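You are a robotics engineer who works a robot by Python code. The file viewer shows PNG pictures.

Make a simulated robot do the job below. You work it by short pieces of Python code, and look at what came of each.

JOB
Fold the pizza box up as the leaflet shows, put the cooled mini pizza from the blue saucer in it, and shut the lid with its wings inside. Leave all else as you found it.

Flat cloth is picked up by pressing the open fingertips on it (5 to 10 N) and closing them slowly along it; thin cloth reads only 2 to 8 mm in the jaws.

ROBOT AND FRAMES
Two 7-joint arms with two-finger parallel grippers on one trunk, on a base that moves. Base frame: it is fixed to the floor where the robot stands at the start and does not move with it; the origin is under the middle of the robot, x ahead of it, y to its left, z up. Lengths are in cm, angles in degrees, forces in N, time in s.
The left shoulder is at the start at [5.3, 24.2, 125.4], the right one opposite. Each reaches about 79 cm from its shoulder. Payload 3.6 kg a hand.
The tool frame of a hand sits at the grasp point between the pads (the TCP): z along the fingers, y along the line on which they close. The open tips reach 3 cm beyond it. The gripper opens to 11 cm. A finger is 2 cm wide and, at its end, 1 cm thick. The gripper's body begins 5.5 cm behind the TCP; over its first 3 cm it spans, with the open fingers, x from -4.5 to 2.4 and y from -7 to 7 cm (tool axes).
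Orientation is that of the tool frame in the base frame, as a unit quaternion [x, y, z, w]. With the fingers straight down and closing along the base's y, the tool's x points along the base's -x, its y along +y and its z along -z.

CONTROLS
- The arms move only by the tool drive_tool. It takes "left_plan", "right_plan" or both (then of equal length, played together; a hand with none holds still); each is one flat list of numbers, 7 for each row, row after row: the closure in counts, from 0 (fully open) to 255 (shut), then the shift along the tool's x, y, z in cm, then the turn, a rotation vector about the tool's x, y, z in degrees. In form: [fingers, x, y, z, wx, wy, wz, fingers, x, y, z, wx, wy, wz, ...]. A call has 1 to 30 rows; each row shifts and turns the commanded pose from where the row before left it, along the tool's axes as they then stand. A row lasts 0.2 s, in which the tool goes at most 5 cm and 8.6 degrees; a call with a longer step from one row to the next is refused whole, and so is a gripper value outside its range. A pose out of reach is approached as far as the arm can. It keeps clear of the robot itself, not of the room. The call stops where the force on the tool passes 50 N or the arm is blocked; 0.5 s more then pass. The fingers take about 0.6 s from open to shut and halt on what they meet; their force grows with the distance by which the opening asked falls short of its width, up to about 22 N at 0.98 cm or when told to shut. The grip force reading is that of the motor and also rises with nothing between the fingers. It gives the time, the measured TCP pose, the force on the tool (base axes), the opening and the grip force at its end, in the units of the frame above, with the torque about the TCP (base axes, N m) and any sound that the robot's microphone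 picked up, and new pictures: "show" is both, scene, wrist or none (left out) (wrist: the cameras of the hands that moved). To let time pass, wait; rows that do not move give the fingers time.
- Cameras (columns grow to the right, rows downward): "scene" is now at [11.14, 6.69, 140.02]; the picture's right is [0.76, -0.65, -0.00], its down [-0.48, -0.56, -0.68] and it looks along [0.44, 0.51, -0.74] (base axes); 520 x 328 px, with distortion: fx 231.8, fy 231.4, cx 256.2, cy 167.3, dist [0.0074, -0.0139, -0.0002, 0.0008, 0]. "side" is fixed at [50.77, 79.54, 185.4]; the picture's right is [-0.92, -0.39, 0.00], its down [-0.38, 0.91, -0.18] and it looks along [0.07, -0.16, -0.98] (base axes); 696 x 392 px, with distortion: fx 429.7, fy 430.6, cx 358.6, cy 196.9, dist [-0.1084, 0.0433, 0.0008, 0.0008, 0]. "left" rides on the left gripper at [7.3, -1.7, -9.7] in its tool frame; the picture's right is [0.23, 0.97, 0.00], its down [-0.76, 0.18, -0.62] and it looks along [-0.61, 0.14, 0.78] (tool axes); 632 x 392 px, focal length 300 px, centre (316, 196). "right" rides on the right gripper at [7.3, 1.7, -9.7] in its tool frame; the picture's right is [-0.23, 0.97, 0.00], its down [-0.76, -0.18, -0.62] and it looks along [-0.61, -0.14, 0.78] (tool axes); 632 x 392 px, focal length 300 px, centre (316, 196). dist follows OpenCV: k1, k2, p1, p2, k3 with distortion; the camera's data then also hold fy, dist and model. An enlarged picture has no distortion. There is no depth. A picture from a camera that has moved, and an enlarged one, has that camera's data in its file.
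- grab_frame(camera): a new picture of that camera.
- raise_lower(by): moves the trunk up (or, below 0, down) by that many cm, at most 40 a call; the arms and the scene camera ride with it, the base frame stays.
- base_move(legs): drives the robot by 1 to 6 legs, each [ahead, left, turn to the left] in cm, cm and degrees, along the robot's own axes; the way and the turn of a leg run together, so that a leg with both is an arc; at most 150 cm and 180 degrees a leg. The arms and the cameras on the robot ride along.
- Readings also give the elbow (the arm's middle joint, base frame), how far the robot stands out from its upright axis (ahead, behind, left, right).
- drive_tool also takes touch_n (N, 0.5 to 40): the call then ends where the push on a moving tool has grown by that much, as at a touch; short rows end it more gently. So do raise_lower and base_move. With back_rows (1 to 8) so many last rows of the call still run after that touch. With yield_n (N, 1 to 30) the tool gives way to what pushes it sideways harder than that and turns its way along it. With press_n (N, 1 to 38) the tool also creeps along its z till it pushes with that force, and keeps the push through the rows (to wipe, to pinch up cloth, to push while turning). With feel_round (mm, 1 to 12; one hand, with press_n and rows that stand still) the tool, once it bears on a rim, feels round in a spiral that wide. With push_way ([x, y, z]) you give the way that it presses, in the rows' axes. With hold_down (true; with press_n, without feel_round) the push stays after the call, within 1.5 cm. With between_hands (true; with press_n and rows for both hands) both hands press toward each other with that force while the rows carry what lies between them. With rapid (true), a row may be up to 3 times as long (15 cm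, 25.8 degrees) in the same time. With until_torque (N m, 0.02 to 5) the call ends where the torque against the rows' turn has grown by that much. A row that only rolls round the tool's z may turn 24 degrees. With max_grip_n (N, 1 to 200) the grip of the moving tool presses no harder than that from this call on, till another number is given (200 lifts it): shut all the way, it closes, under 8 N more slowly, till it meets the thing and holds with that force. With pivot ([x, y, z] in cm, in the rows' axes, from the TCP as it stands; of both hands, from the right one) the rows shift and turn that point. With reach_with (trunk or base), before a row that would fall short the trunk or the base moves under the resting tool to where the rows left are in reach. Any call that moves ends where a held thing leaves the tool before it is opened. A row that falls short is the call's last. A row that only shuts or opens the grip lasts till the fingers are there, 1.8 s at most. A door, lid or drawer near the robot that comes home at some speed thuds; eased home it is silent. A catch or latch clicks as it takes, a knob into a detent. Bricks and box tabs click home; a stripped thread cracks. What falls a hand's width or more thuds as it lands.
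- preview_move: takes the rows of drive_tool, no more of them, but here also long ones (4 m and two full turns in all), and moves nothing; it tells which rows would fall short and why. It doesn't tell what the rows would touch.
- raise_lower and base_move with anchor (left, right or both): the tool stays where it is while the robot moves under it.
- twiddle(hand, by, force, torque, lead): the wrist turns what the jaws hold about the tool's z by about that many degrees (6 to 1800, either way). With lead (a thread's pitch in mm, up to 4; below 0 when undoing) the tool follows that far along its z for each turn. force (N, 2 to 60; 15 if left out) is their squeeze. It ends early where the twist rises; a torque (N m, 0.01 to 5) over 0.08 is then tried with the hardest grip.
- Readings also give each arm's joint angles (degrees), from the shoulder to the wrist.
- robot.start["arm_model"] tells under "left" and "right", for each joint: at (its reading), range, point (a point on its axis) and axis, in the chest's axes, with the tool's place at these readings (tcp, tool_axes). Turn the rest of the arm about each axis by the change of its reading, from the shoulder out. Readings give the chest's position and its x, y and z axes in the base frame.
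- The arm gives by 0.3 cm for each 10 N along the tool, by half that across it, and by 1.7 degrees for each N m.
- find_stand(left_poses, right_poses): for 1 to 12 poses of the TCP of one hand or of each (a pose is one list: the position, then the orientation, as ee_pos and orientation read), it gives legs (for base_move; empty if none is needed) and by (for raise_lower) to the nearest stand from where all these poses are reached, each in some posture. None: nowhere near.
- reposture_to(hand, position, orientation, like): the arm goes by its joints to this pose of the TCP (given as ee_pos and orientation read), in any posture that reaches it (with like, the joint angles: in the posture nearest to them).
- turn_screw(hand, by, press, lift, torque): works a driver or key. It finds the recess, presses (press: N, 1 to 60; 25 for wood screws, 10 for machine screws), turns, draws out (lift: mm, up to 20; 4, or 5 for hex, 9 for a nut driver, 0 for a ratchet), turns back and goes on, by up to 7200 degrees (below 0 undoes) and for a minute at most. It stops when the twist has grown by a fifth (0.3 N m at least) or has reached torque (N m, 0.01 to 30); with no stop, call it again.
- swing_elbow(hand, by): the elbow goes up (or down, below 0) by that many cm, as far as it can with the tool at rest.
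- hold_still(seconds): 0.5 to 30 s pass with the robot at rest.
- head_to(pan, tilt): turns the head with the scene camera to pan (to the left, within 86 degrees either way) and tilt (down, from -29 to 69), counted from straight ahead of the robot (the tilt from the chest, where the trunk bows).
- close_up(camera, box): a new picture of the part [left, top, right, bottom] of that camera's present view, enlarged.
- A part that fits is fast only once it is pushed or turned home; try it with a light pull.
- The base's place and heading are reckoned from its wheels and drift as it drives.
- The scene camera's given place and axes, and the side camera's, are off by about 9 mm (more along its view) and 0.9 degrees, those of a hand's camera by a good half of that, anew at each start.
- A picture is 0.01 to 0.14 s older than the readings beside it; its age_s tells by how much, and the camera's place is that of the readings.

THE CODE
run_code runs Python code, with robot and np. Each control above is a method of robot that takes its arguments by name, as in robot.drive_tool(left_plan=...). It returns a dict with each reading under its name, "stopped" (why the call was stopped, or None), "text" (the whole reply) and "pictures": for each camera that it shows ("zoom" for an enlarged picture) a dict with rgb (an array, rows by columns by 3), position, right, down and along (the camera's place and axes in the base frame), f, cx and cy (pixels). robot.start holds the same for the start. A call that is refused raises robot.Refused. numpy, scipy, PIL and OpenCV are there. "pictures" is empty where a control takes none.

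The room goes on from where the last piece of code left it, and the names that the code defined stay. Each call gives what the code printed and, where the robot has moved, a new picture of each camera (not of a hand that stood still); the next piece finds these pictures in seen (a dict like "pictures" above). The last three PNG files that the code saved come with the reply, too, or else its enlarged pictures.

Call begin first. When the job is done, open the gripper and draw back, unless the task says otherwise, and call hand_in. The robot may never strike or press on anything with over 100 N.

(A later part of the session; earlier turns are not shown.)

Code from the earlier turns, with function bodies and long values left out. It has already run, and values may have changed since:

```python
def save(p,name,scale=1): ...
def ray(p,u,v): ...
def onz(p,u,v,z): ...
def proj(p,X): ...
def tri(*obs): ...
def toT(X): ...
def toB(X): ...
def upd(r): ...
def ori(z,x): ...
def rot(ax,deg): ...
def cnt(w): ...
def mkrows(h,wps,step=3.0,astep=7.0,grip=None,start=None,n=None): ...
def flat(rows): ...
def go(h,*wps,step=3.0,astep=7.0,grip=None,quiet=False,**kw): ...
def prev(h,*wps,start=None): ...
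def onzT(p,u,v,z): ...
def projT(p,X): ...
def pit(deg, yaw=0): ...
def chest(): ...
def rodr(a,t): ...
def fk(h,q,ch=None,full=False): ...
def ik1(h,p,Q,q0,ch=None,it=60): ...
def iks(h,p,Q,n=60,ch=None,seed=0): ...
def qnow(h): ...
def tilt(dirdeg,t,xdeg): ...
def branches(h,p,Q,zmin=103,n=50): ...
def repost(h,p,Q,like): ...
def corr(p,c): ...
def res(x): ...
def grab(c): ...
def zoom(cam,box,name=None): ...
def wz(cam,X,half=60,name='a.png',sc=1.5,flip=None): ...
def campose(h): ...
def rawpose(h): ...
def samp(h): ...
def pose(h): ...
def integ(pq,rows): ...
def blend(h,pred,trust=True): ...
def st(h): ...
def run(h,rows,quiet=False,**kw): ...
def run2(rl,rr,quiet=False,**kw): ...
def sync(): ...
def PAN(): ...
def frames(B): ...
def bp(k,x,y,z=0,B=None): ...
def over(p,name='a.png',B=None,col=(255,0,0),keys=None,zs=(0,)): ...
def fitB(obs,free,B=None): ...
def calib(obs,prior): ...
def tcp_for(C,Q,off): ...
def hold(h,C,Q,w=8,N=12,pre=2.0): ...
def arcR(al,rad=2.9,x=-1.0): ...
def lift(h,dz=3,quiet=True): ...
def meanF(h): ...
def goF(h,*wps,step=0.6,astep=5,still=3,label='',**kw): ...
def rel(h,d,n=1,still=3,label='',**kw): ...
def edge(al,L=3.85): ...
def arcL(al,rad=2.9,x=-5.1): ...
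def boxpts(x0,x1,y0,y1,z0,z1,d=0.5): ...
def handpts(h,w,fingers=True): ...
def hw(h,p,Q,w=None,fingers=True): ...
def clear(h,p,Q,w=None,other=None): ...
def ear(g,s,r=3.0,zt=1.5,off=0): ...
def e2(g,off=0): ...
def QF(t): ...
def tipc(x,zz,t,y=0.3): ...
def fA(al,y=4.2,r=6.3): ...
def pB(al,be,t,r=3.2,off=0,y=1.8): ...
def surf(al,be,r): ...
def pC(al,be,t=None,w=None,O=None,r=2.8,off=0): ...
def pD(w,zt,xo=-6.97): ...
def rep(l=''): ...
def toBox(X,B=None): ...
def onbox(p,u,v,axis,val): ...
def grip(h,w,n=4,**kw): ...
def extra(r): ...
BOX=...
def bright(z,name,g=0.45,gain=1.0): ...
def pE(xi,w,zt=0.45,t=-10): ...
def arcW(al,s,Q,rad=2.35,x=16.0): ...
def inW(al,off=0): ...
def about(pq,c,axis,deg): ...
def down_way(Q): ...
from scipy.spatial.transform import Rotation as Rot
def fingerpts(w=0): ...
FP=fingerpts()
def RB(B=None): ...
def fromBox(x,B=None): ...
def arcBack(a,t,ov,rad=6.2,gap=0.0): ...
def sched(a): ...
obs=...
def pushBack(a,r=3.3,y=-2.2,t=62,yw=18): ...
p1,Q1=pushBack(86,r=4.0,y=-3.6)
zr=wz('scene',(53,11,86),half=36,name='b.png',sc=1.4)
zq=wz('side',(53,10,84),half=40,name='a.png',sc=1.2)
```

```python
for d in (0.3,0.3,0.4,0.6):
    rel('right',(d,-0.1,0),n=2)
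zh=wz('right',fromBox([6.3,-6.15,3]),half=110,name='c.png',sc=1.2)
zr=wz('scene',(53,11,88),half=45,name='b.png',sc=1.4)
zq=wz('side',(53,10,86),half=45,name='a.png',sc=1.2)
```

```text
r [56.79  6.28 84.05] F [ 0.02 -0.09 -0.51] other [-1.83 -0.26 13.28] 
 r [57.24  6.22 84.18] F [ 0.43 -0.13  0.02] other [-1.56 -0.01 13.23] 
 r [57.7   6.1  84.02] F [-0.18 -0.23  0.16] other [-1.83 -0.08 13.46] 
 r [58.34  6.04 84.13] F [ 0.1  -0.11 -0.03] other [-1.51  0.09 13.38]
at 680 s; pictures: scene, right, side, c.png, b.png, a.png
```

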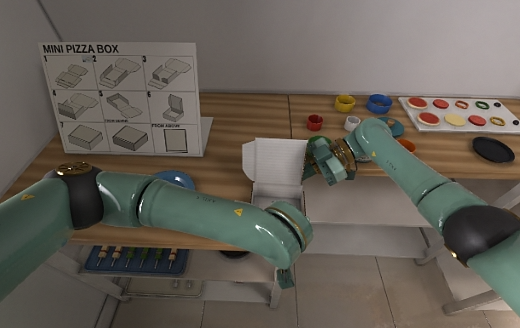

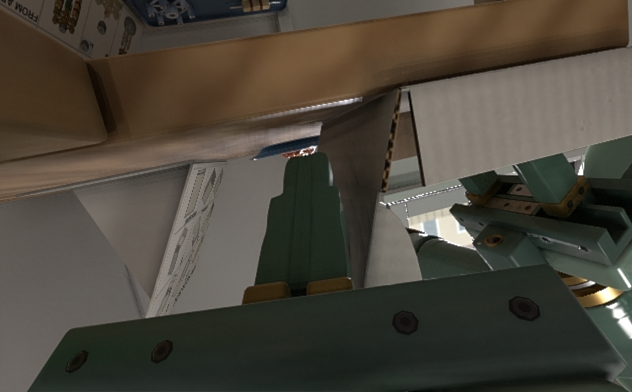

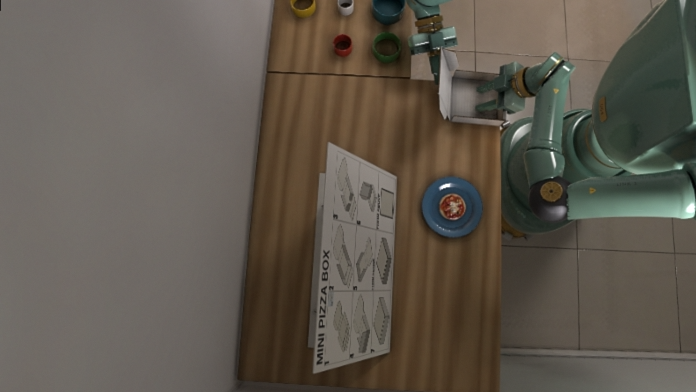

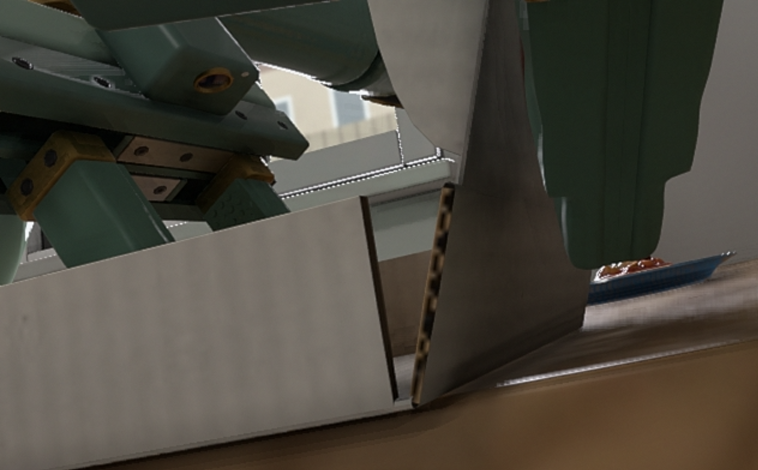

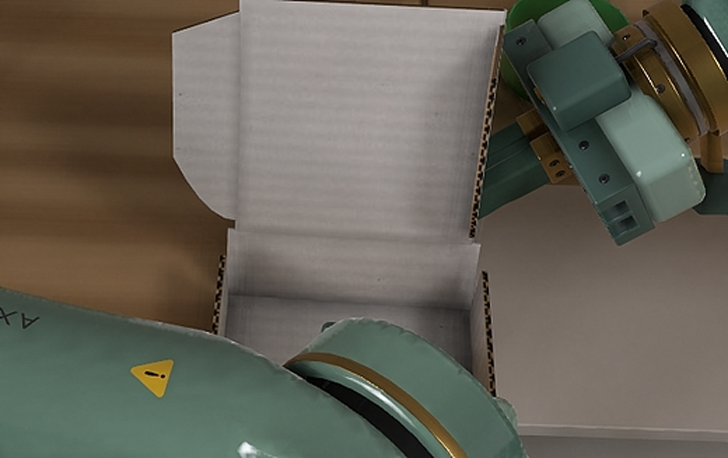

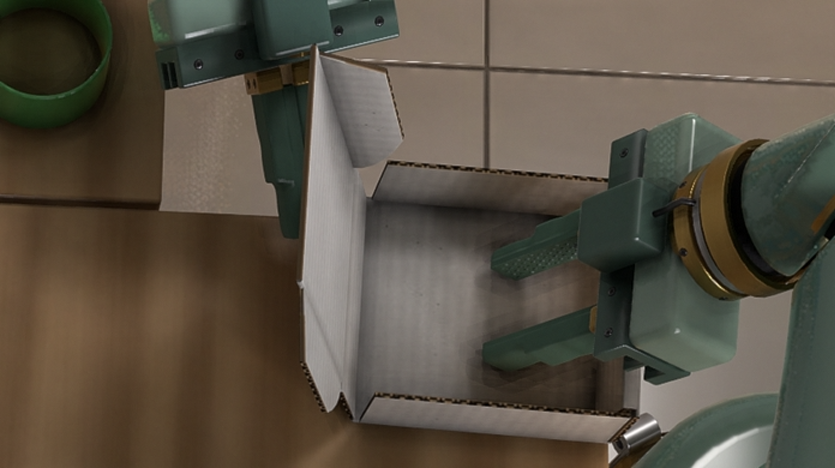

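```python
BOX.update(back=73,lid=0)
obs=[(zq,'sideL',(6.27,10,-0.15),(378,394)),(zq,'sideR',(6.27,-10,-0.15),(389,162)),(zq,'lid',(22.8,5.75,-0.15),(300,285)),(zq,'lid',(22.8,-5.75,-0.15),(314,46)),(zq,'base',(6.6,6.15,-0.15),(357,420)),(zq,'sideL',(-6.43,10,-0.15),(634,413)),
(zr,'back',(10.6,6.1),(228,229)),(zr,'back',(10.6,-6.1),(480,244)),(zr,'lid',(22.8,-5.75),(505,11)),(zr,'sideR',(6.27,-10,-0.15),(486,271)),(zr,'sideL',(6.27,10,-0.15),(222,255))]
BOX.update(fitB(obs,['u','v','yaw','back','lid']))
print(BOX)
sync()
rel('left',(0,0,0.9),n=3)
QL=pit(58,BOX['yaw'])
CL=bp('base',-1.5,0.0)
pL=tcp_for(CL,QL,(1,0,3))
goF('left',(pL+[0,0,0.5],QL),step=0.2,astep=1)
grip('left',7.6,n=5)
zl=wz('left',fromBox([0,0,3]),half=190,name='c.png',sc=1.0)
zq=wz('side',(49,11,84),half=40,name='a.png',sc=1.4)
```

```text
{'u': 47.59, 'v': 11.42, 'yaw': -1.86, 'back': 71.23, 'lid': -1.44} res [ 1.  2.  0. -3.  1. -1. -0.  0. -1.  0.  0.  2. -0.  1. -1. -0.  1. -3.
  1. -0. -1.  1.]
{'u': 47.59, 'v': 11.42, 'yaw': -1.86, 'z': 80.33, 'sideR': 89, 'sideL': 90, 'earL': 90, 'earR': 90, 'front': 90, 'strip': 90, 'inner': 90, 'wingR': 102, 'back': 71.23, 'lid': -1.44}
 l [45.58 11.72 83.66] F [ 0.26  0.15 -0.01] other [0.06 0.22 0.05] 
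 l [45.43 11.43 84.  ] cmd [45.37 11.48 83.93] F [ 0.14 -0.03  0.25] other [0.07 0.12 0.07] 
grip 7.6 -> 7.61 0.1 [ 0.04 -0.14 -0.22]
at 684 s; pictures: scene, left, side, c.png, a.png
```

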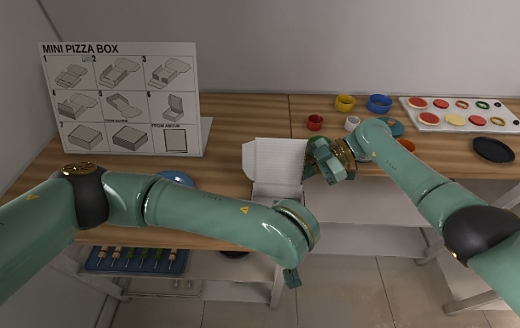

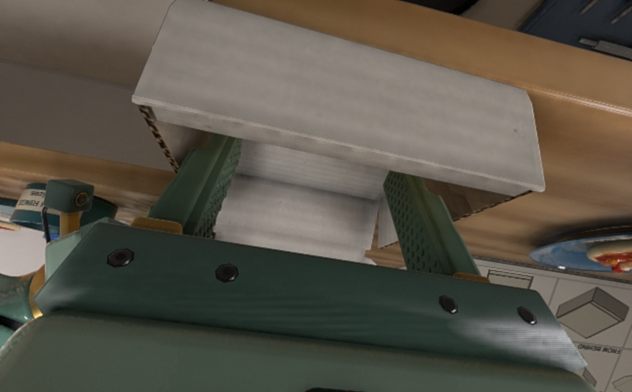

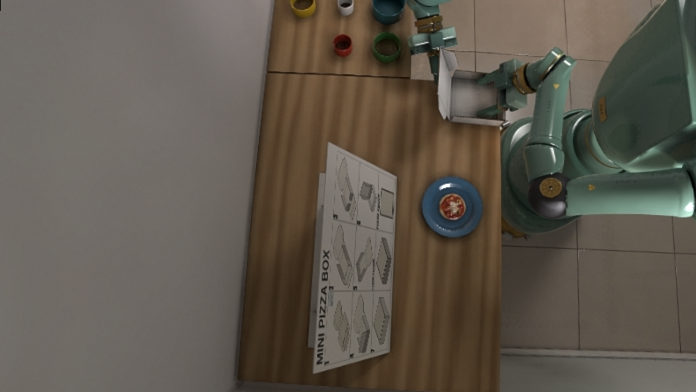

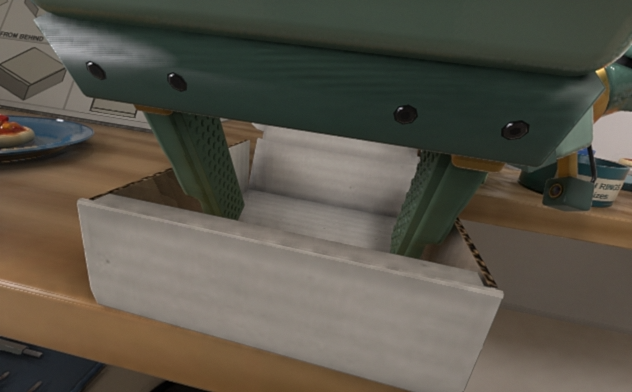

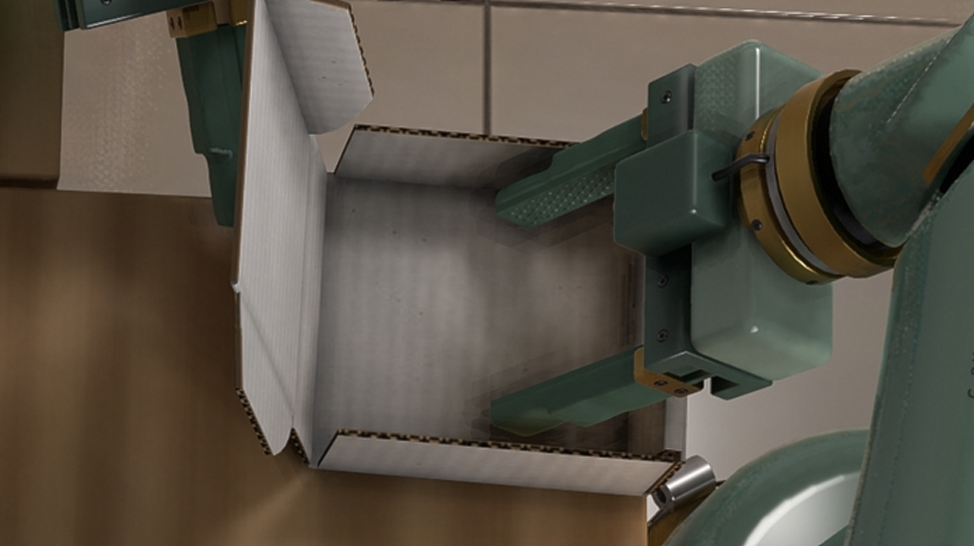

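```python
import cv2
from PIL import Image
def wallpic():
    return wz('scene',fromBox([5,0,3]),half=36,name='b.png',sc=1.4)
def shift(p0,p1,X,hw=14,hh=22,s=10):
    a=cv2.cvtColor(np.asarray(p0['rgb']),cv2.COLOR_RGB2GRAY).astype(np.float32); b=cv2.cvtColor(np.asarray(p1['rgb']),cv2.COLOR_RGB2GRAY).astype(np.float32)
    u,v=[int(round(t)) for t in np.ravel(projT(p0,X))[:2]]
    T=a[v-hh:v+hh,u-hw:u+hw]; S=b[v-hh-s:v+hh+s,u-hw-s:u+hw+s]
    m=cv2.matchTemplate(S,T,cv2.TM_CCOEFF_NORMED); j,i=np.unravel_index(m.argmax(),m.shape)
    def sub(f,k):
        if 0<k<len(f)-1: return k+0.5*(f[k-1]-f[k+1])/(f[k-1]-2*f[k]+f[k+1])
        return k
    return np.round([sub(m[j],i)-s,sub(m[:,i],j)-s,m.max()],2)
w0=wallpic()
print(w0['rgb'].shape, projT(w0,bp('sideL',5.5,10,-0.15)), projT(w0,bp('sideR',5.5,-10,-0.15)))
pts={'L':bp('sideL',5.5,10,-0.15),'R':bp('sideR',5.5,-10,-0.15),'backL':bp('back',10.6,6.1),'backR':bp('back',10.6,-6.1)}
for w in (8.3,8.7):
    grip('left',w,n=4)
    w1=wallpic()
    print(w,{k:shift(w0,w1,X) for k,X in pts.items()})
```

```text
(458, 728, 3) [[200.2  196.08]] [[535.84 215.23]]
grip 8.3 -> 8.29 0.1 [ 0.07  0.08 -0.06]
8.3 {'L': array([ 0.02, -0.  ,  1.  ]), 'R': array([ 0.01, -0.01,  1.  ]), 'backL': array([-0.01,  0.03,  1.  ]), 'backR': array([-0.01,  0.02,  1.  ])}
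grip 8.7 -> 8.68 0.0 [0.01 0.28 0.11]
8.7 {'L': array([1.96, 1.84, 0.98]), 'R': array([ 2.2 , -0.41,  0.98]), 'backL': array([1.63, 1.78, 0.98]), 'backR': array([ 1.74, -0.37,  0.98])}
at 686 s; pictures: scene, left, side, b.png
```

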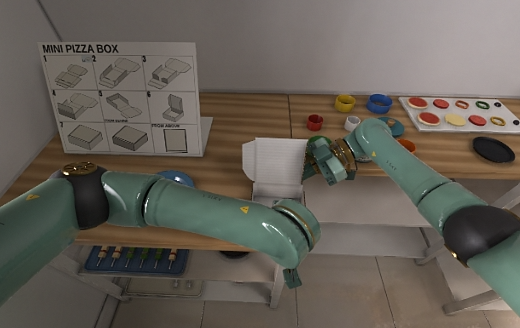

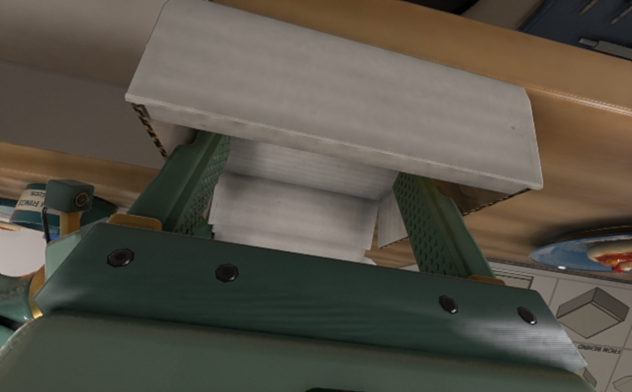

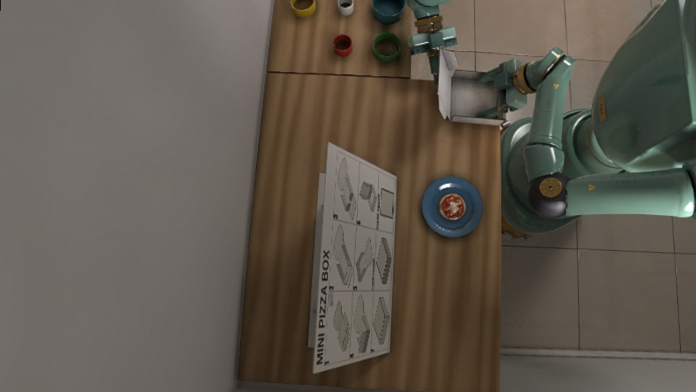

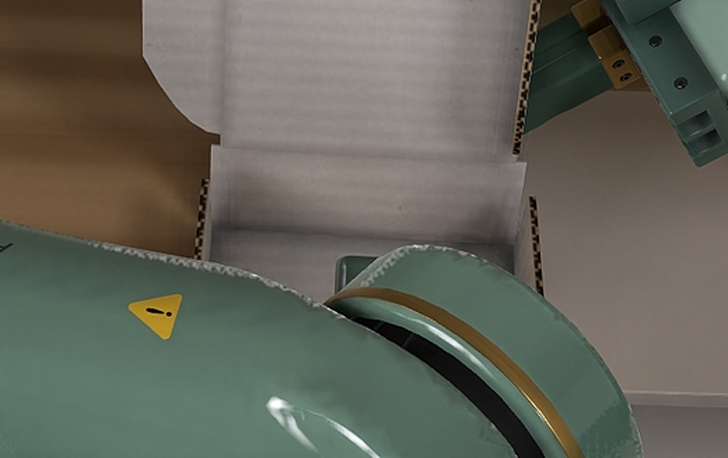

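```python
for w in (9.05,):
    grip('left',w,n=4)
    w1=wallpic()
    print(w,{k:shift(w0,w1,X,s=14) for k,X in pts.items()})
zl=wz('left',fromBox([-4,0,3]),half=220,name='c.png',sc=1.2)
```

```text
grip 9.05 -> 9.1 0.0 [ 0.02  0.33 -0.17]
9.05 {'L': array([3.62, 4.01, 0.95]), 'R': array([4.06, 0.26, 0.98]), 'backL': array([2.75, 3.47, 0.98]), 'backR': array([3.3 , 0.01, 0.97])}
Traceback (most recent call last):
  File "code113", line 6, in <module>
    zl=wz('left',fromBox([-4,0,3]),half=220,name='c.png',sc=1.2)
  File "code21", line 12, in wz
    z=zoom(cam,[float(u-half*a),float(v-half),float(u+half*a),float(v+half)])
  File "code21", line 6, in zoom
    z=corr(robot.close_up(camera=cam,box=box)['pictures']['zoom'],CAL[cam])
           ~~~~~~~~~~~~~~^^^^^^^^^^^^^^^^^^^^
Refused: -78.38775510204084 is not a number from 0 to 632
at 687 s; pictures: scene, left, side, b.png
```

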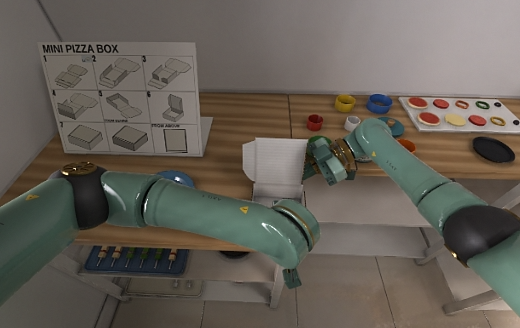

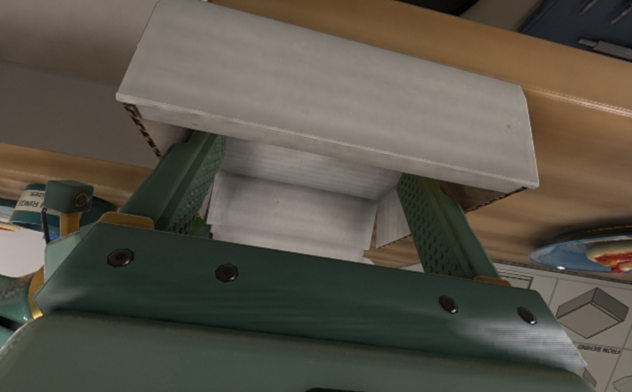

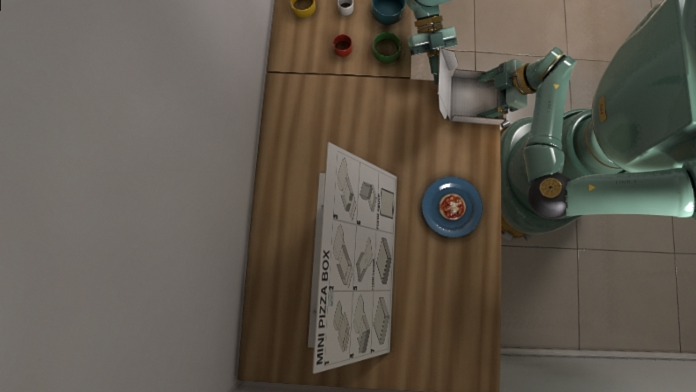

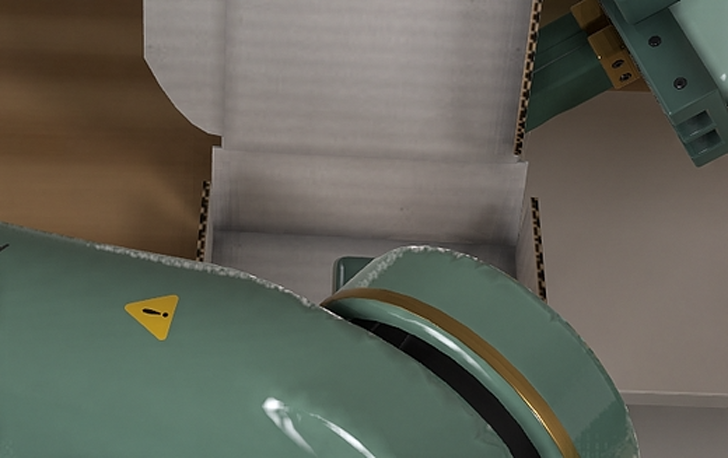

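```python
for w in (9.45,):
    grip('left',w,n=4)
    w1=wallpic()
    print(w,{k:shift(w0,w1,X,s=14) for k,X in pts.items()})
zq=wz('side',(46,11,84),half=35,name='a.png',sc=1.4)
```

```text
grip 9.45 -> 9.24 0.2 [-0.    0.18 -0.2 ]
9.45 {'L': array([3.89, 4.14, 0.98]), 'R': array([5.3 , 1.01, 0.97]), 'backL': array([3.3 , 3.31, 0.98]), 'backR': array([4.34, 0.6 , 0.97])}
at 688 s; pictures: scene, side, b.png, a.png
```

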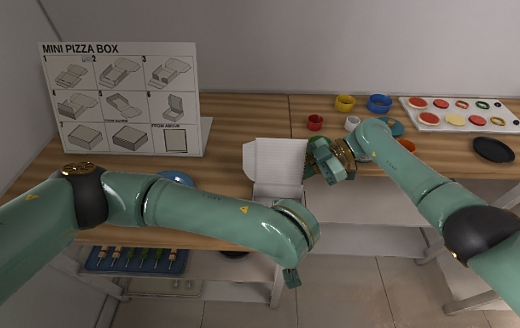

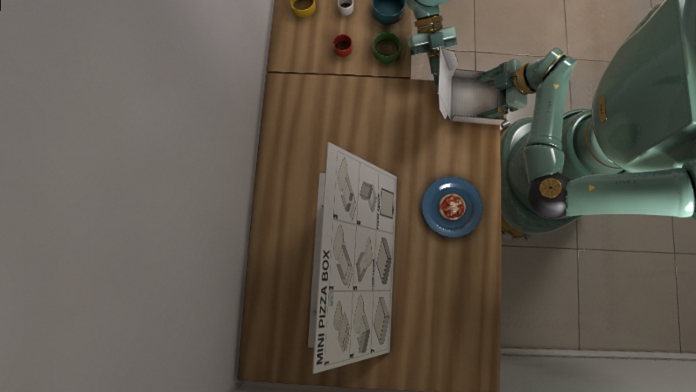

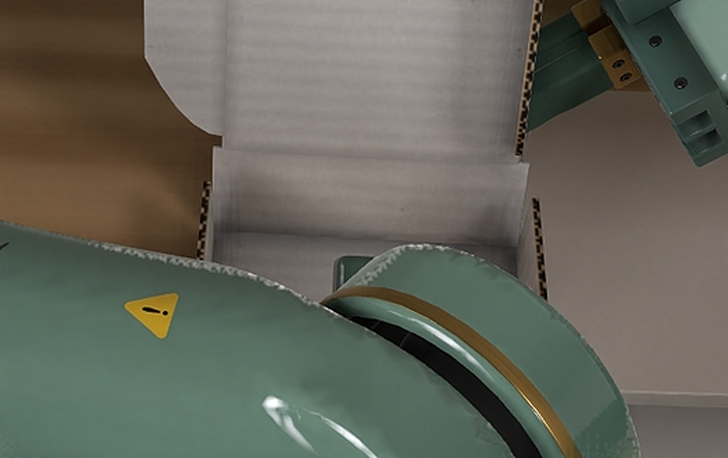

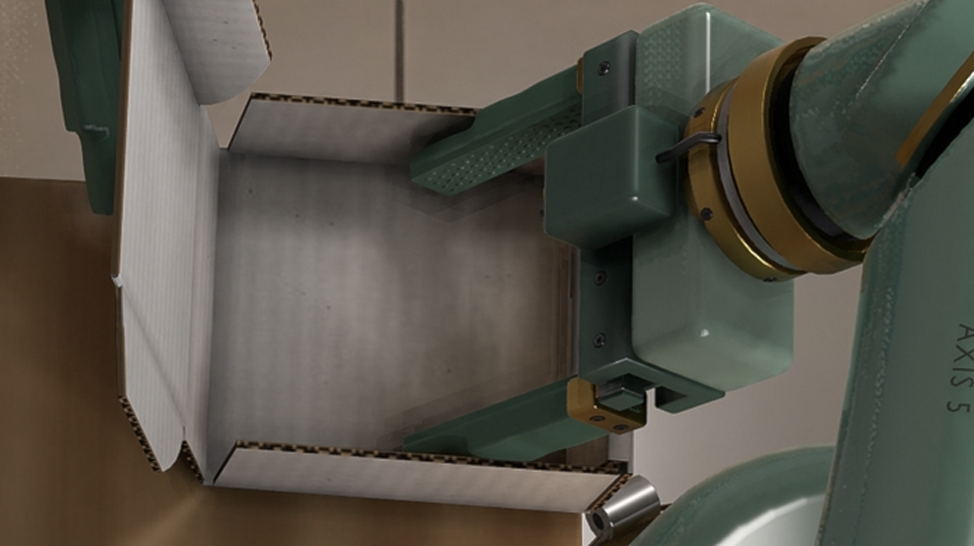

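```python
rel('left',(0,0,-0.15),n=2)
BOX.update(u=47.52,v=11.2,yaw=-1.35)
BX=dict(BOX)
goF('right',pushBack(85),step=0.3)
for a in (92,97,101,105):
    r=goF('right',pushBack(a),step=0.1,label=str(a))
    if meanF('right')[0]>4.5: break
zh=wz('right',fromBox([6.3,-6.15,3]),half=110,name='c.png',sc=1.2)
w1=wallpic()
```

```text
l [45.49 11.46 83.97] F [0.57 0.23 2.94] other [0.06 0.17 0.  ] 
 r [56.31  6.09 83.95] cmd [56.46  6.12 84.08] F [0.93 0.56 0.26] other [-0.07  0.37  2.77] 
92 r [56.05  6.1  84.16] cmd [56.09  6.13 84.16] F [ 0.99 -0.32 -0.39] other [-0.48 -0.18  2.79] 
97 r [55.73  6.18 84.1 ] cmd [55.79  6.15 84.15] F [ 2.93 -1.68  0.8 ] other [-1.93  0.78  2.86] 
101 r [55.56  6.11 84.33] cmd [55.58  6.15 84.15] F [ 3.82 -0.61 -0.81] other [-3.21  0.06  2.97] 
105 r [55.35  6.17 84.14] cmd [55.35  6.16 84.12] F [ 5.27 -1.08  0.24] other [-4.57  0.85  1.31]
at 697 s; pictures: scene, right, side, c.png, b.png
```

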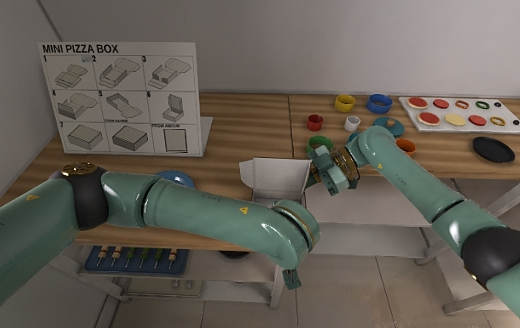

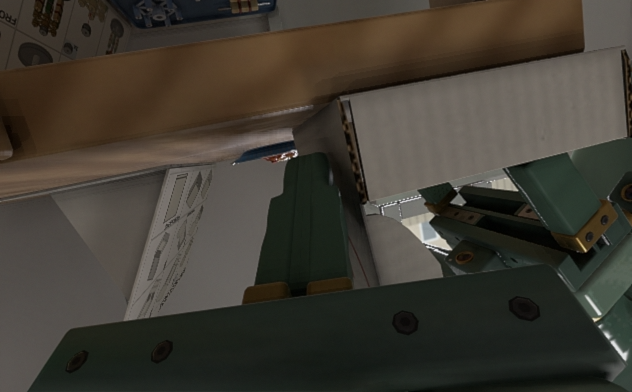

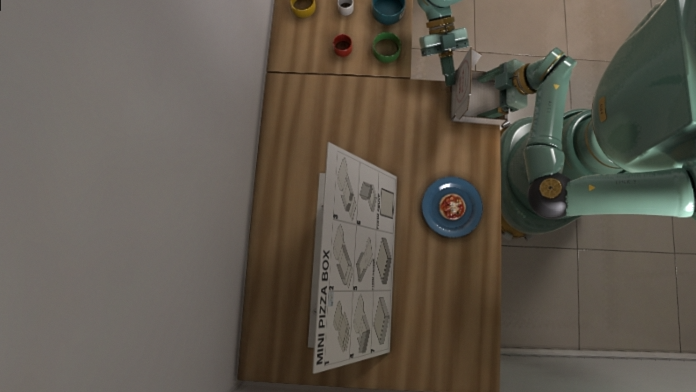

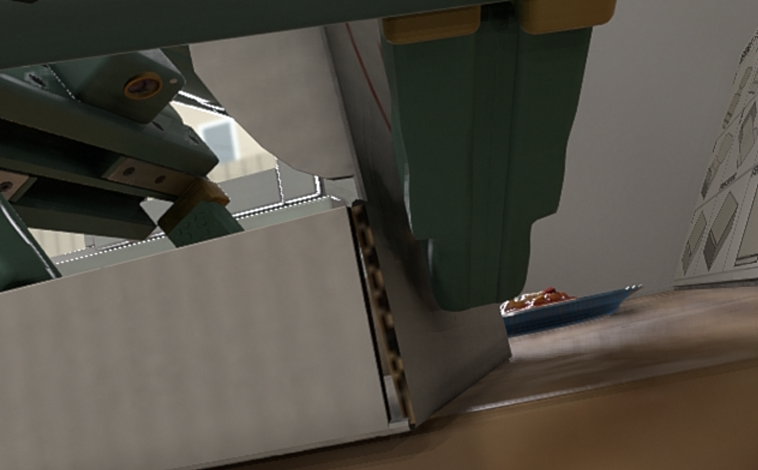

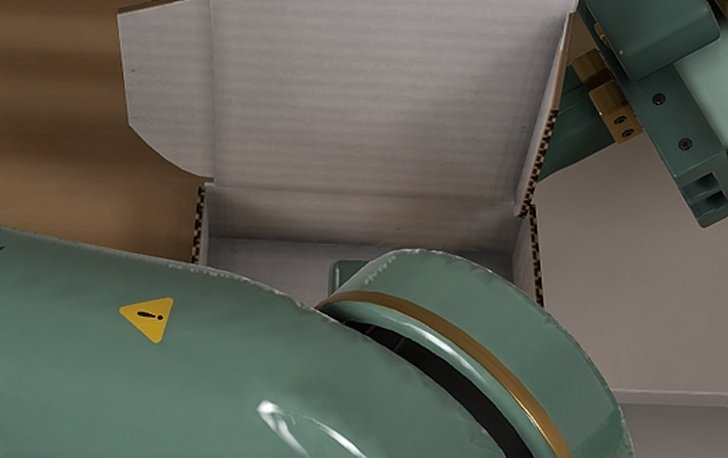

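```python
sync()
goF('right',pushBack(88),step=0.15)
p,Q=pose('right')
go('right',(p+np.array([1.5,-0.6,0]),Q),(p+np.array([3,-5,2]),Q),(p+np.array([1,-10,9]),Q),step=0.7)
grip('left',6.5,n=4)
CL=bp('base',-1.5,0.0)
p,Q=pose('left')
r=go('left',(p+np.array([0,0,-1.0]),Q),step=0.15,touch_n=3)
sync()
r=run('left',[[cnt(6.5),0,0,0,0,0,0]]*5,press_n=7,push_way=down_way(Q))
sync()
p,Q=pose('left')
Qn=rot('z',1.3)*Q if False else Rot.from_euler('z',1.3,degrees=True)*Q
r=go('left',(p+np.array([0.8,3.1,0]),Qn),step=0.2,press_n=7,push_way=down_way(Q))
sync()
p,Q=pose('left')
r=run('left',[[cnt(6.5),0,0,0,0,0,0]]*8,press_n=14,push_way=down_way(Q),hold_down=True)
zr=wz('scene',(54,14,89),half=48,name='b.png',sc=1.4)
zq=wz('side',(51,13,86),half=45,name='a.png',sc=1.4)
```

```text
r [56.14  6.22 84.14] cmd [56.28  6.15 84.14] F [ 0.79 -0.09 -0.82] other [-0.66 -0.11  1.87] 
r t=704.5 p=[57.23 -3.96 93.19] cmd=[57.27 -3.87 93.15] z=[-0.26  0.84 -0.47] x=[ 0.14 -0.45 -0.88] F=[-0.95  0.04  0.2 ] w=0.03 gf=15.4 
grip 6.5 -> 6.52 0.1 [-0.08 -0.02  0.67]
   >> stopped in row 5 (left hand): the force on the tool changed by as much as was asked; the commanded pose now lies on the row's line, as far along as the tool got
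l t=707.4 p=[45.53 11.51 83.3 ] cmd=[45.53 11.51 83.3 ] z=[ 0.53 -0.02 -0.85] x=[-0.85  0.03 -0.53] F=[1.74 0.08 2.1 ] w=6.52 gf=0.1 STOP
l t=708.6 p=[45.52 11.51 83.28] cmd=[45.55 11.48 83.14] z=[ 0.53 -0.02 -0.85] x=[-0.85  0.03 -0.53] F=[-1.36  1.49  7.1 ] w=6.52 gf=0.1 
l t=712.4 p=[46.2  14.32 83.23] cmd=[46.23 14.38 83.09] z=[ 0.53 -0.01 -0.85] x=[-0.85  0.01 -0.53] F=[-1.65 -2.9   7.2 ] w=6.51 gf=0.0 
l t=714.2 p=[46.21 14.33 83.21] cmd=[46.26 14.38 82.93] z=[ 0.53 -0.01 -0.85] x=[-0.85  0.01 -0.53] F=[-2.6  -2.32 14.  ] w=6.51 gf=0.2
at 714 s; pictures: scene, right, left, side, b.png, a.png
```

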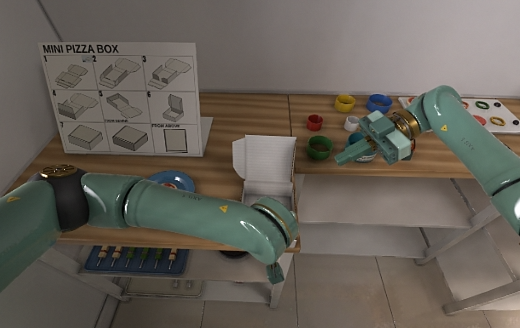

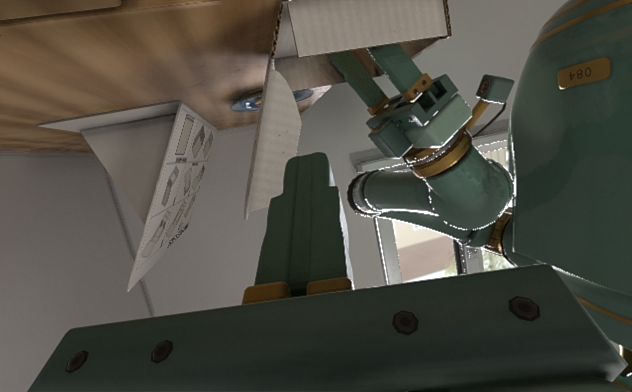

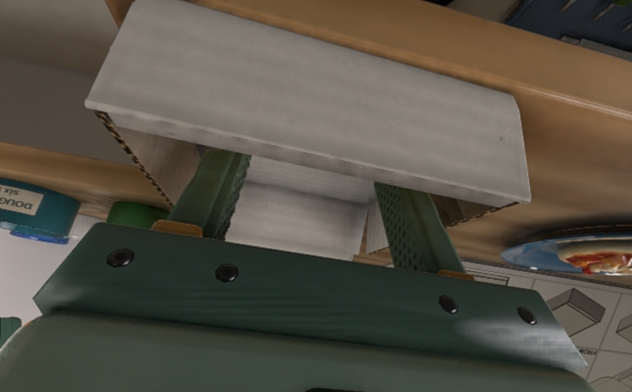

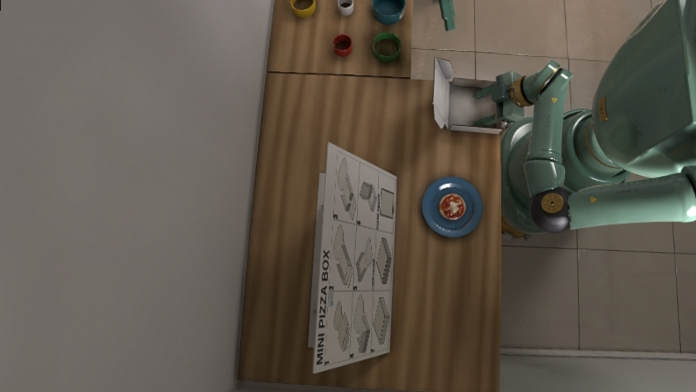

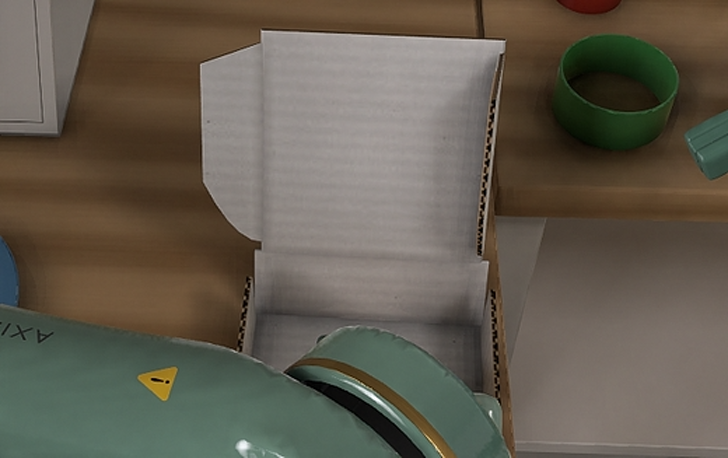

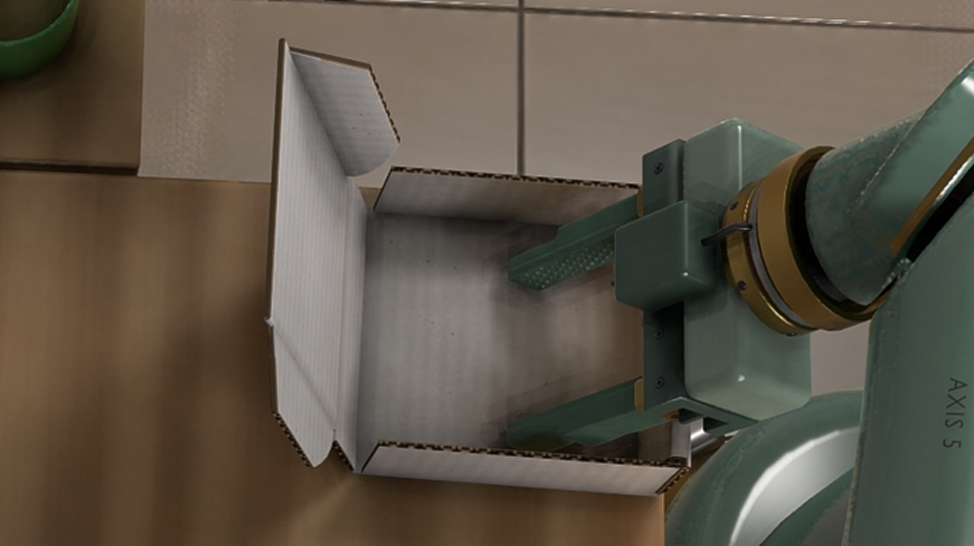

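```python
BOX.update(u=48,v=13.7,yaw=-1.5,back=72,lid=-1)
obs=[(zq,'sideL',(6.27,10,-0.15),(379,443)),(zq,'sideR',(6.27,-10,-0.15),(393,168)),(zq,'lid',(22.8,5.75,-0.15),(269,321)),(zq,'lid',(22.8,-5.75,-0.15),(283,39)),(zq,'base',(6.6,6.15,-0.15),(358,472)),(zq,'sideL',(-6.43,10,-0.15),(683,464)),(zq,'wingR',(20.95,-8.75,-0.15),(370,66)),
(zr,'back',(10.6,6.1),(255,250)),(zr,'back',(10.6,-6.1),(489,261)),(zr,'lid',(22.8,-5.75),(505,41)),(zr,'lid',(22.8,5.75),(261,30)),(zr,'sideR',(6.27,-10,-0.15),(492,290)),(zr,'sideL',(6.27,10,-0.15),(249,277)),(zr,'wingR',(20.95,-8.75,-0.15),(493,99)),(zr,'wingL',(20.95,8.75),(200,64))]
BOX.update(fitB(obs,['u','v','yaw','back','lid','wingR']))
def lidaxes(B=None):
    B=B or BOX
    o=bp('lid',10.6,0,0,B); es=bp('lid',11.6,0,0,B)-o; ey=bp('lid',10.6,1,0,B)-o
    return o,es,ey,np.cross(es,ey)    # hinge middle, along lid, left, inward normal
def wingPinch(side,a,beta=20,s=8.3,d=1.85,back=0,B=None,camout=True):
    o,es,ey,ni=lidaxes(B); sg=1 if side=='L' else -1
    ed=sg*ey*np.cos(np.radians(a))+ni*np.sin(np.radians(a))      # wing's depth direction
    en=ni*np.cos(np.radians(a))-sg*ey*np.sin(np.radians(a))      # wing's inner normal
    b=np.radians(beta)
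    z=-es*np.cos(b)-ed*np.sin(b); x=ed*np.cos(b)-es*np.sin(b)
    if not camout: x=-x
    Q=Rot.from_matrix(np.column_stack([x,np.cross(z,x),z]))
    tip=o+es*s+sg*5.75*ey+ed*d-0.15*en
    return tip-z*(3+back),Q
for beta in (10,25):
  for co in (True,False):
    W=[wingPinch('R',BOX['wingR'],beta,back=6,camout=co)]+[wingPinch('R',a,beta,camout=co) for a in (BOX['wingR'],75,48)]
    print(beta,co,[w[0].round(1) for w in W],[clear('right',*w,2) for w in W])
    prev('right',*W)
```

```text
{'u': 48.11, 'v': 13.68, 'yaw': -1.45, 'back': 67.95, 'lid': -0.69, 'wingR': 103.94} res [ 4.  2.  1. -3.  1.  1.  0.  3. -2. -1.  0.  1.  2.  2.  0. -0. -1.  0.
  0. -3.  2. -2.  3. -1. -1. -1.  2. -2.  1. -2.]
10 True [array([ 59.6,   8.3, 101.2]), array([58.3,  8.1, 95.3]), array([58.3,  6.9, 95.3]), array([58.8,  6. , 95.1])] [(14.2, 105.4), (10.6, 99.5), (10.2, 99.4), (10.8, 98.2)]
every row is in reach
10 False [array([ 59.6,   8.3, 101.2]), array([58.3,  8.1, 95.3]), array([58.3,  6.9, 95.3]), array([58.8,  6. , 95.1])] [(14.2, 105.4), (10.6, 99.5), (10.2, 99.4), (10.8, 98.2)]
every row is in reach
25 True [array([ 57.4,   8.9, 101.3]), array([57.5,  8.3, 95.4]), array([57.6,  6.7, 95.3]), array([58.2,  5.5, 95.1])] [(10.8, 106.0), (7.9, 100.1), (9.2, 100.0), (10.6, 98.2)]
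every row is in reach
25 False [array([ 57.4,   8.9, 101.3]), array([57.5,  8.3, 95.4]), array([57.6,  6.7, 95.3]), array([58.2,  5.5, 95.1])] [(12.8, 106.0), (10.5, 100.1), (10.1, 100.0), (10.6, 98.2)]
every row is in reach
at 714 s; pictures: scene, side
```

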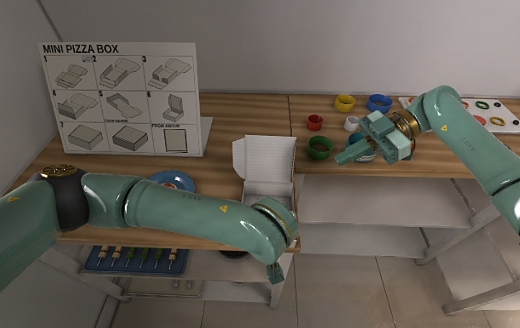

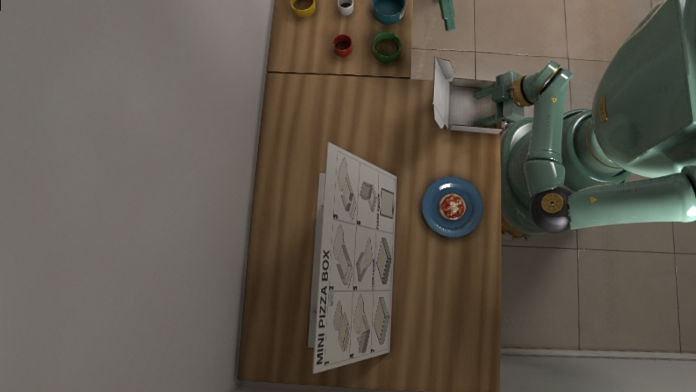

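```python
pA,QA=wingPinch('R',100,15,d=2.05,back=5)
p,Q=pose('right')
go('right',(np.array([57,0,103.]),Q),step=2.5)
go('right',(pA+np.array([0,0,3]),QA,cnt(2.4)),step=2.0)
go('right',(pA,QA),step=1.0)
zh=wz('right',bp('wingR',19,-7.5),half=110,name='c.png',sc=1.2)
over(zh,'c.png',keys=['lid','wingR','back','sideR'])
zr=wz('scene',(56,10,94),half=48,name='b.png',sc=1.4)
```

```text
r t=716.2 p=[ 57.19   0.11 102.87] cmd=[ 57.05   0.03 102.97] z=[-0.26  0.85 -0.47] x=[ 0.13 -0.45 -0.89] F=[-0.17  0.39  0.3 ] w=0.03 gf=15.1 
r t=720.5 p=[ 58.5    8.17 103.25] cmd=[ 58.51   8.22 103.36] z=[-0.14 -0.04 -0.99] x=[-0.97  0.19  0.13] F=[ 1.04 -0.08 -0.3 ] w=2.41 gf=0.1 
r t=721.4 p=[ 58.35   8.4  100.25] cmd=[ 58.47   8.27 100.36] z=[-0.14 -0.04 -0.99] x=[-0.97  0.19  0.13] F=[-0.04 -0.09  0.3 ] w=2.41 gf=0.1
at 721 s; pictures: scene, right, side, c.png, b.png
```

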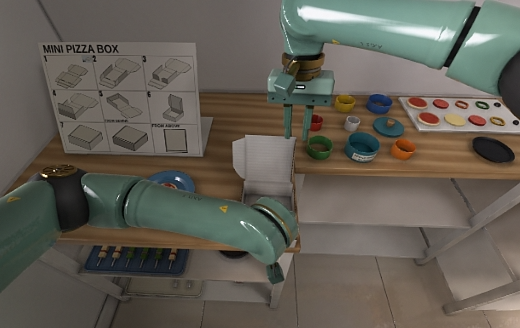

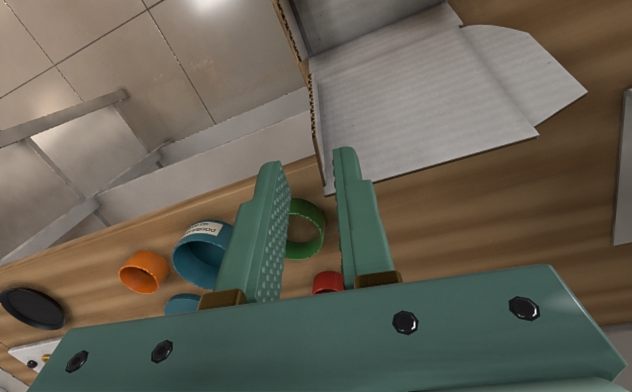

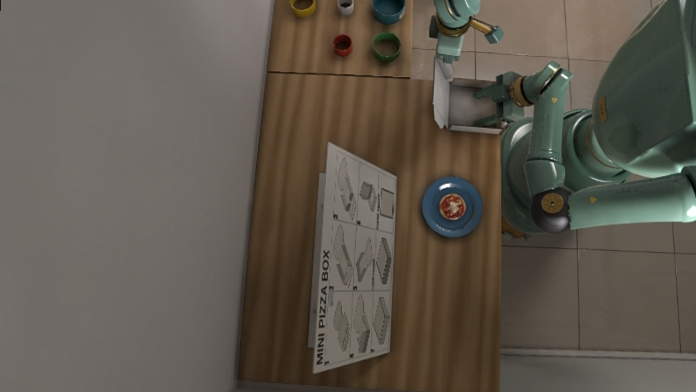

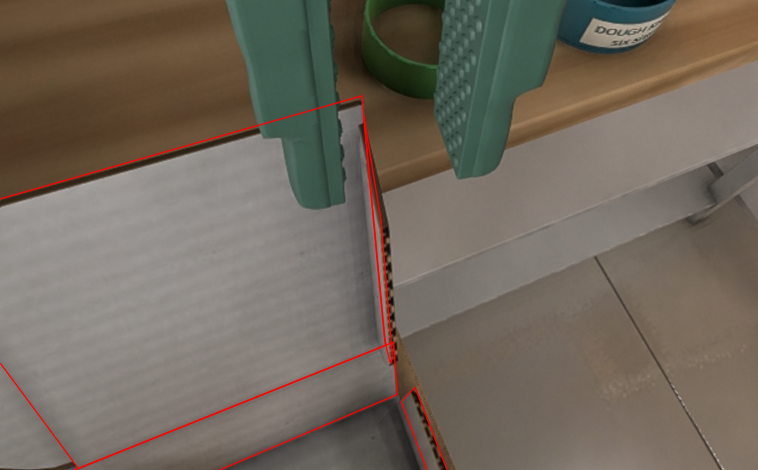

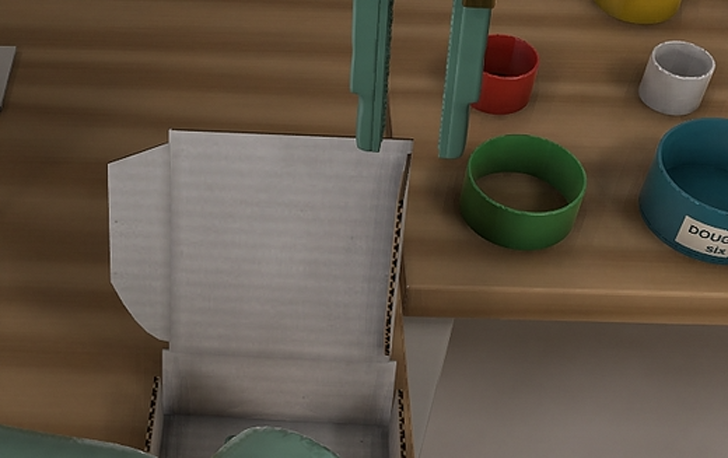

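```python
r=go('right',wingPinch('R',100,15,d=2.05),step=0.6,touch_n=4)
r=robot.hold_still(seconds=0.5); upd(r)
print(r['text'])
print([k for k in r.keys()])
```

```text
r t=723.8 p=[57.9   7.99 95.4 ] cmd=[57.83  8.02 95.44] z=[-0.14 -0.04 -0.99] x=[-0.97  0.19  0.13] F=[-0.16  0.7  -0.2 ] w=2.41 gf=0.0 
time_s: 724.3
left_ee_pos: [38.02, 29.96, 83.21]
left_orientation: [-0.168, 0.946, 0.048, 0.273]
left_wrist_force: [-2.2, -1.7, 14.2]
left_mean force: [-1.67, -1.72, 14.36]
left_still pressing with: 14
left_moment: [0.09, 0.02, 0.05]
left_width: 6.51
left_finger_force: 0.0
left_joint angles: [72.4, 11.7, -98.2, 108.3, 65.3, -111.5, 136.1]
left_elbow: [20.5, 54.24, 102.71]
right_ee_pos: [51.2, 28.21, 95.43]
right_orientation: [-0.089, 0.994, -0.038, -0.06]
right_wrist_force: [-0.1, 0.6, 0.0]
right_mean force: [0.01, 0.02, -0.25]
right_moment: [0.01, 0.0, 0.02]
right_width: 2.41
right_finger_force: 0.0
right_joint angles: [100.2, 13.2, -97.7, 68.5, 134.1, -109.5, 100.5]
right_elbow: [43.28, 2.87, 117.32]
trunk travel left (down, up): [-28.8, 47.5]
robot x, y, heading: [-2.72, 15.67, 20.8]
stands out: [63.0, 30.4, 33.4, 35.5]
chest position: [2.38, 17.85, 117.49]
chest axes: [[0.9235, 0.3496, -0.1582], [-0.354, 0.9352, 0.0001], [0.148, 0.0559, 0.9874]]
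head pan, tilt: [0.0, 50.0]
['stopped', 'text', 'time_s', 'left_ee_pos', 'left_orientation', 'left_wrist_force', 'left_mean force', 'left_still pressing with', 'left_moment', 'left_width', 'left_finger_force', 'left_joint angles', 'left_elbow', 'right_ee_pos', 'right_orientation', 'right_wrist_force', 'right_mean force', 'right_moment', 'right_width', 'right_finger_force', 'right_joint angles', 'right_elbow', 'trunk travel left (down, up)', 'robot x, y, heading', 'stands out', 'chest position', 'chest axes', 'head pan, tilt', 'pictures']
at 724 s; pictures: scene, right, side
```

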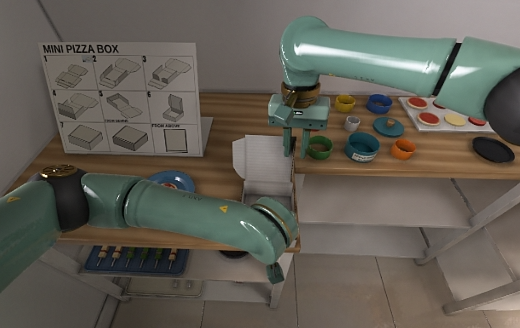

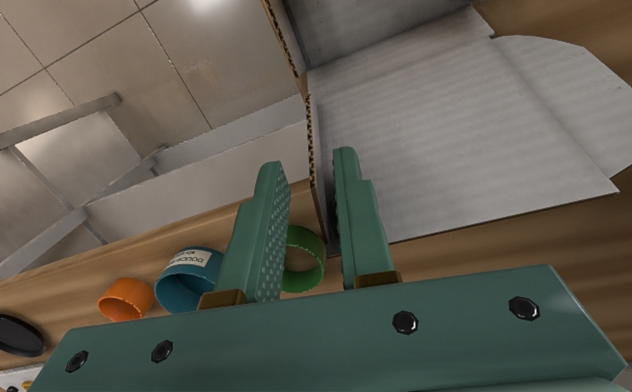

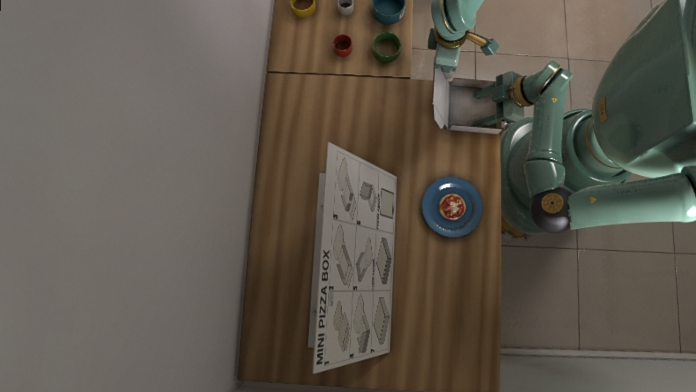

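```python
R21=Rot.from_euler('z',-21,degrees=True)
def creaseT(h,side,n=3):
    o,es,ey,ni=lidaxes(); sg=1 if side=='L' else -1
    T=[]
    for i in range(n):
        r=robot.hold_still(seconds=0.5); upd(r)
        F=R21.apply(r[h+'_mean force']); M=R21.apply(r[h+'_moment']); p=R21.apply(r[h+'_ee_pos'])
        c=o+sg*5.75*ey
        T.append((M+np.cross((p-c)/100,F))@es*sg)
    return round(float(np.mean(T)),3),F.round(2)
grip('right',0.7,n=4)
print('100',creaseT('right','R',2))
for a0,a in ((100,80),(80,62),(62,46)):
    go('right',*[wingPinch('R',t,15,d=2.05) for t in np.linspace(a0,a,4)[1:]],step=0.5,astep=4,quiet=True)
    print(a,creaseT('right','R',2))
zh=wz('right',bp('wingR',19,-7.5),half=110,name='c.png',sc=1.2)
over(zh,'c.png',B=dict(BOX,wingR=52),keys=['lid','wingR','back','sideR'])
zr=wz('scene',(56,10,92),half=48,name='b.png',sc=1.4)
over(zr,'b.png',B=dict(BOX,wingR=52),keys=['lid','wingR','back','sideR'])
```

```text
grip 0.7 -> 0.81 0.0 [ 0.27  0.06 -0.07]
100 (-0.002, array([ 0.02, -0.22,  0.23]))
80 (-0.012, array([0.33, 0.33, 0.31]))
62 (0.032, array([-0.23,  0.24,  0.09]))
46 (-0.013, array([ 0.11, -0.07,  0.13]))
at 734 s; pictures: scene, right, side, c.png, b.png
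```

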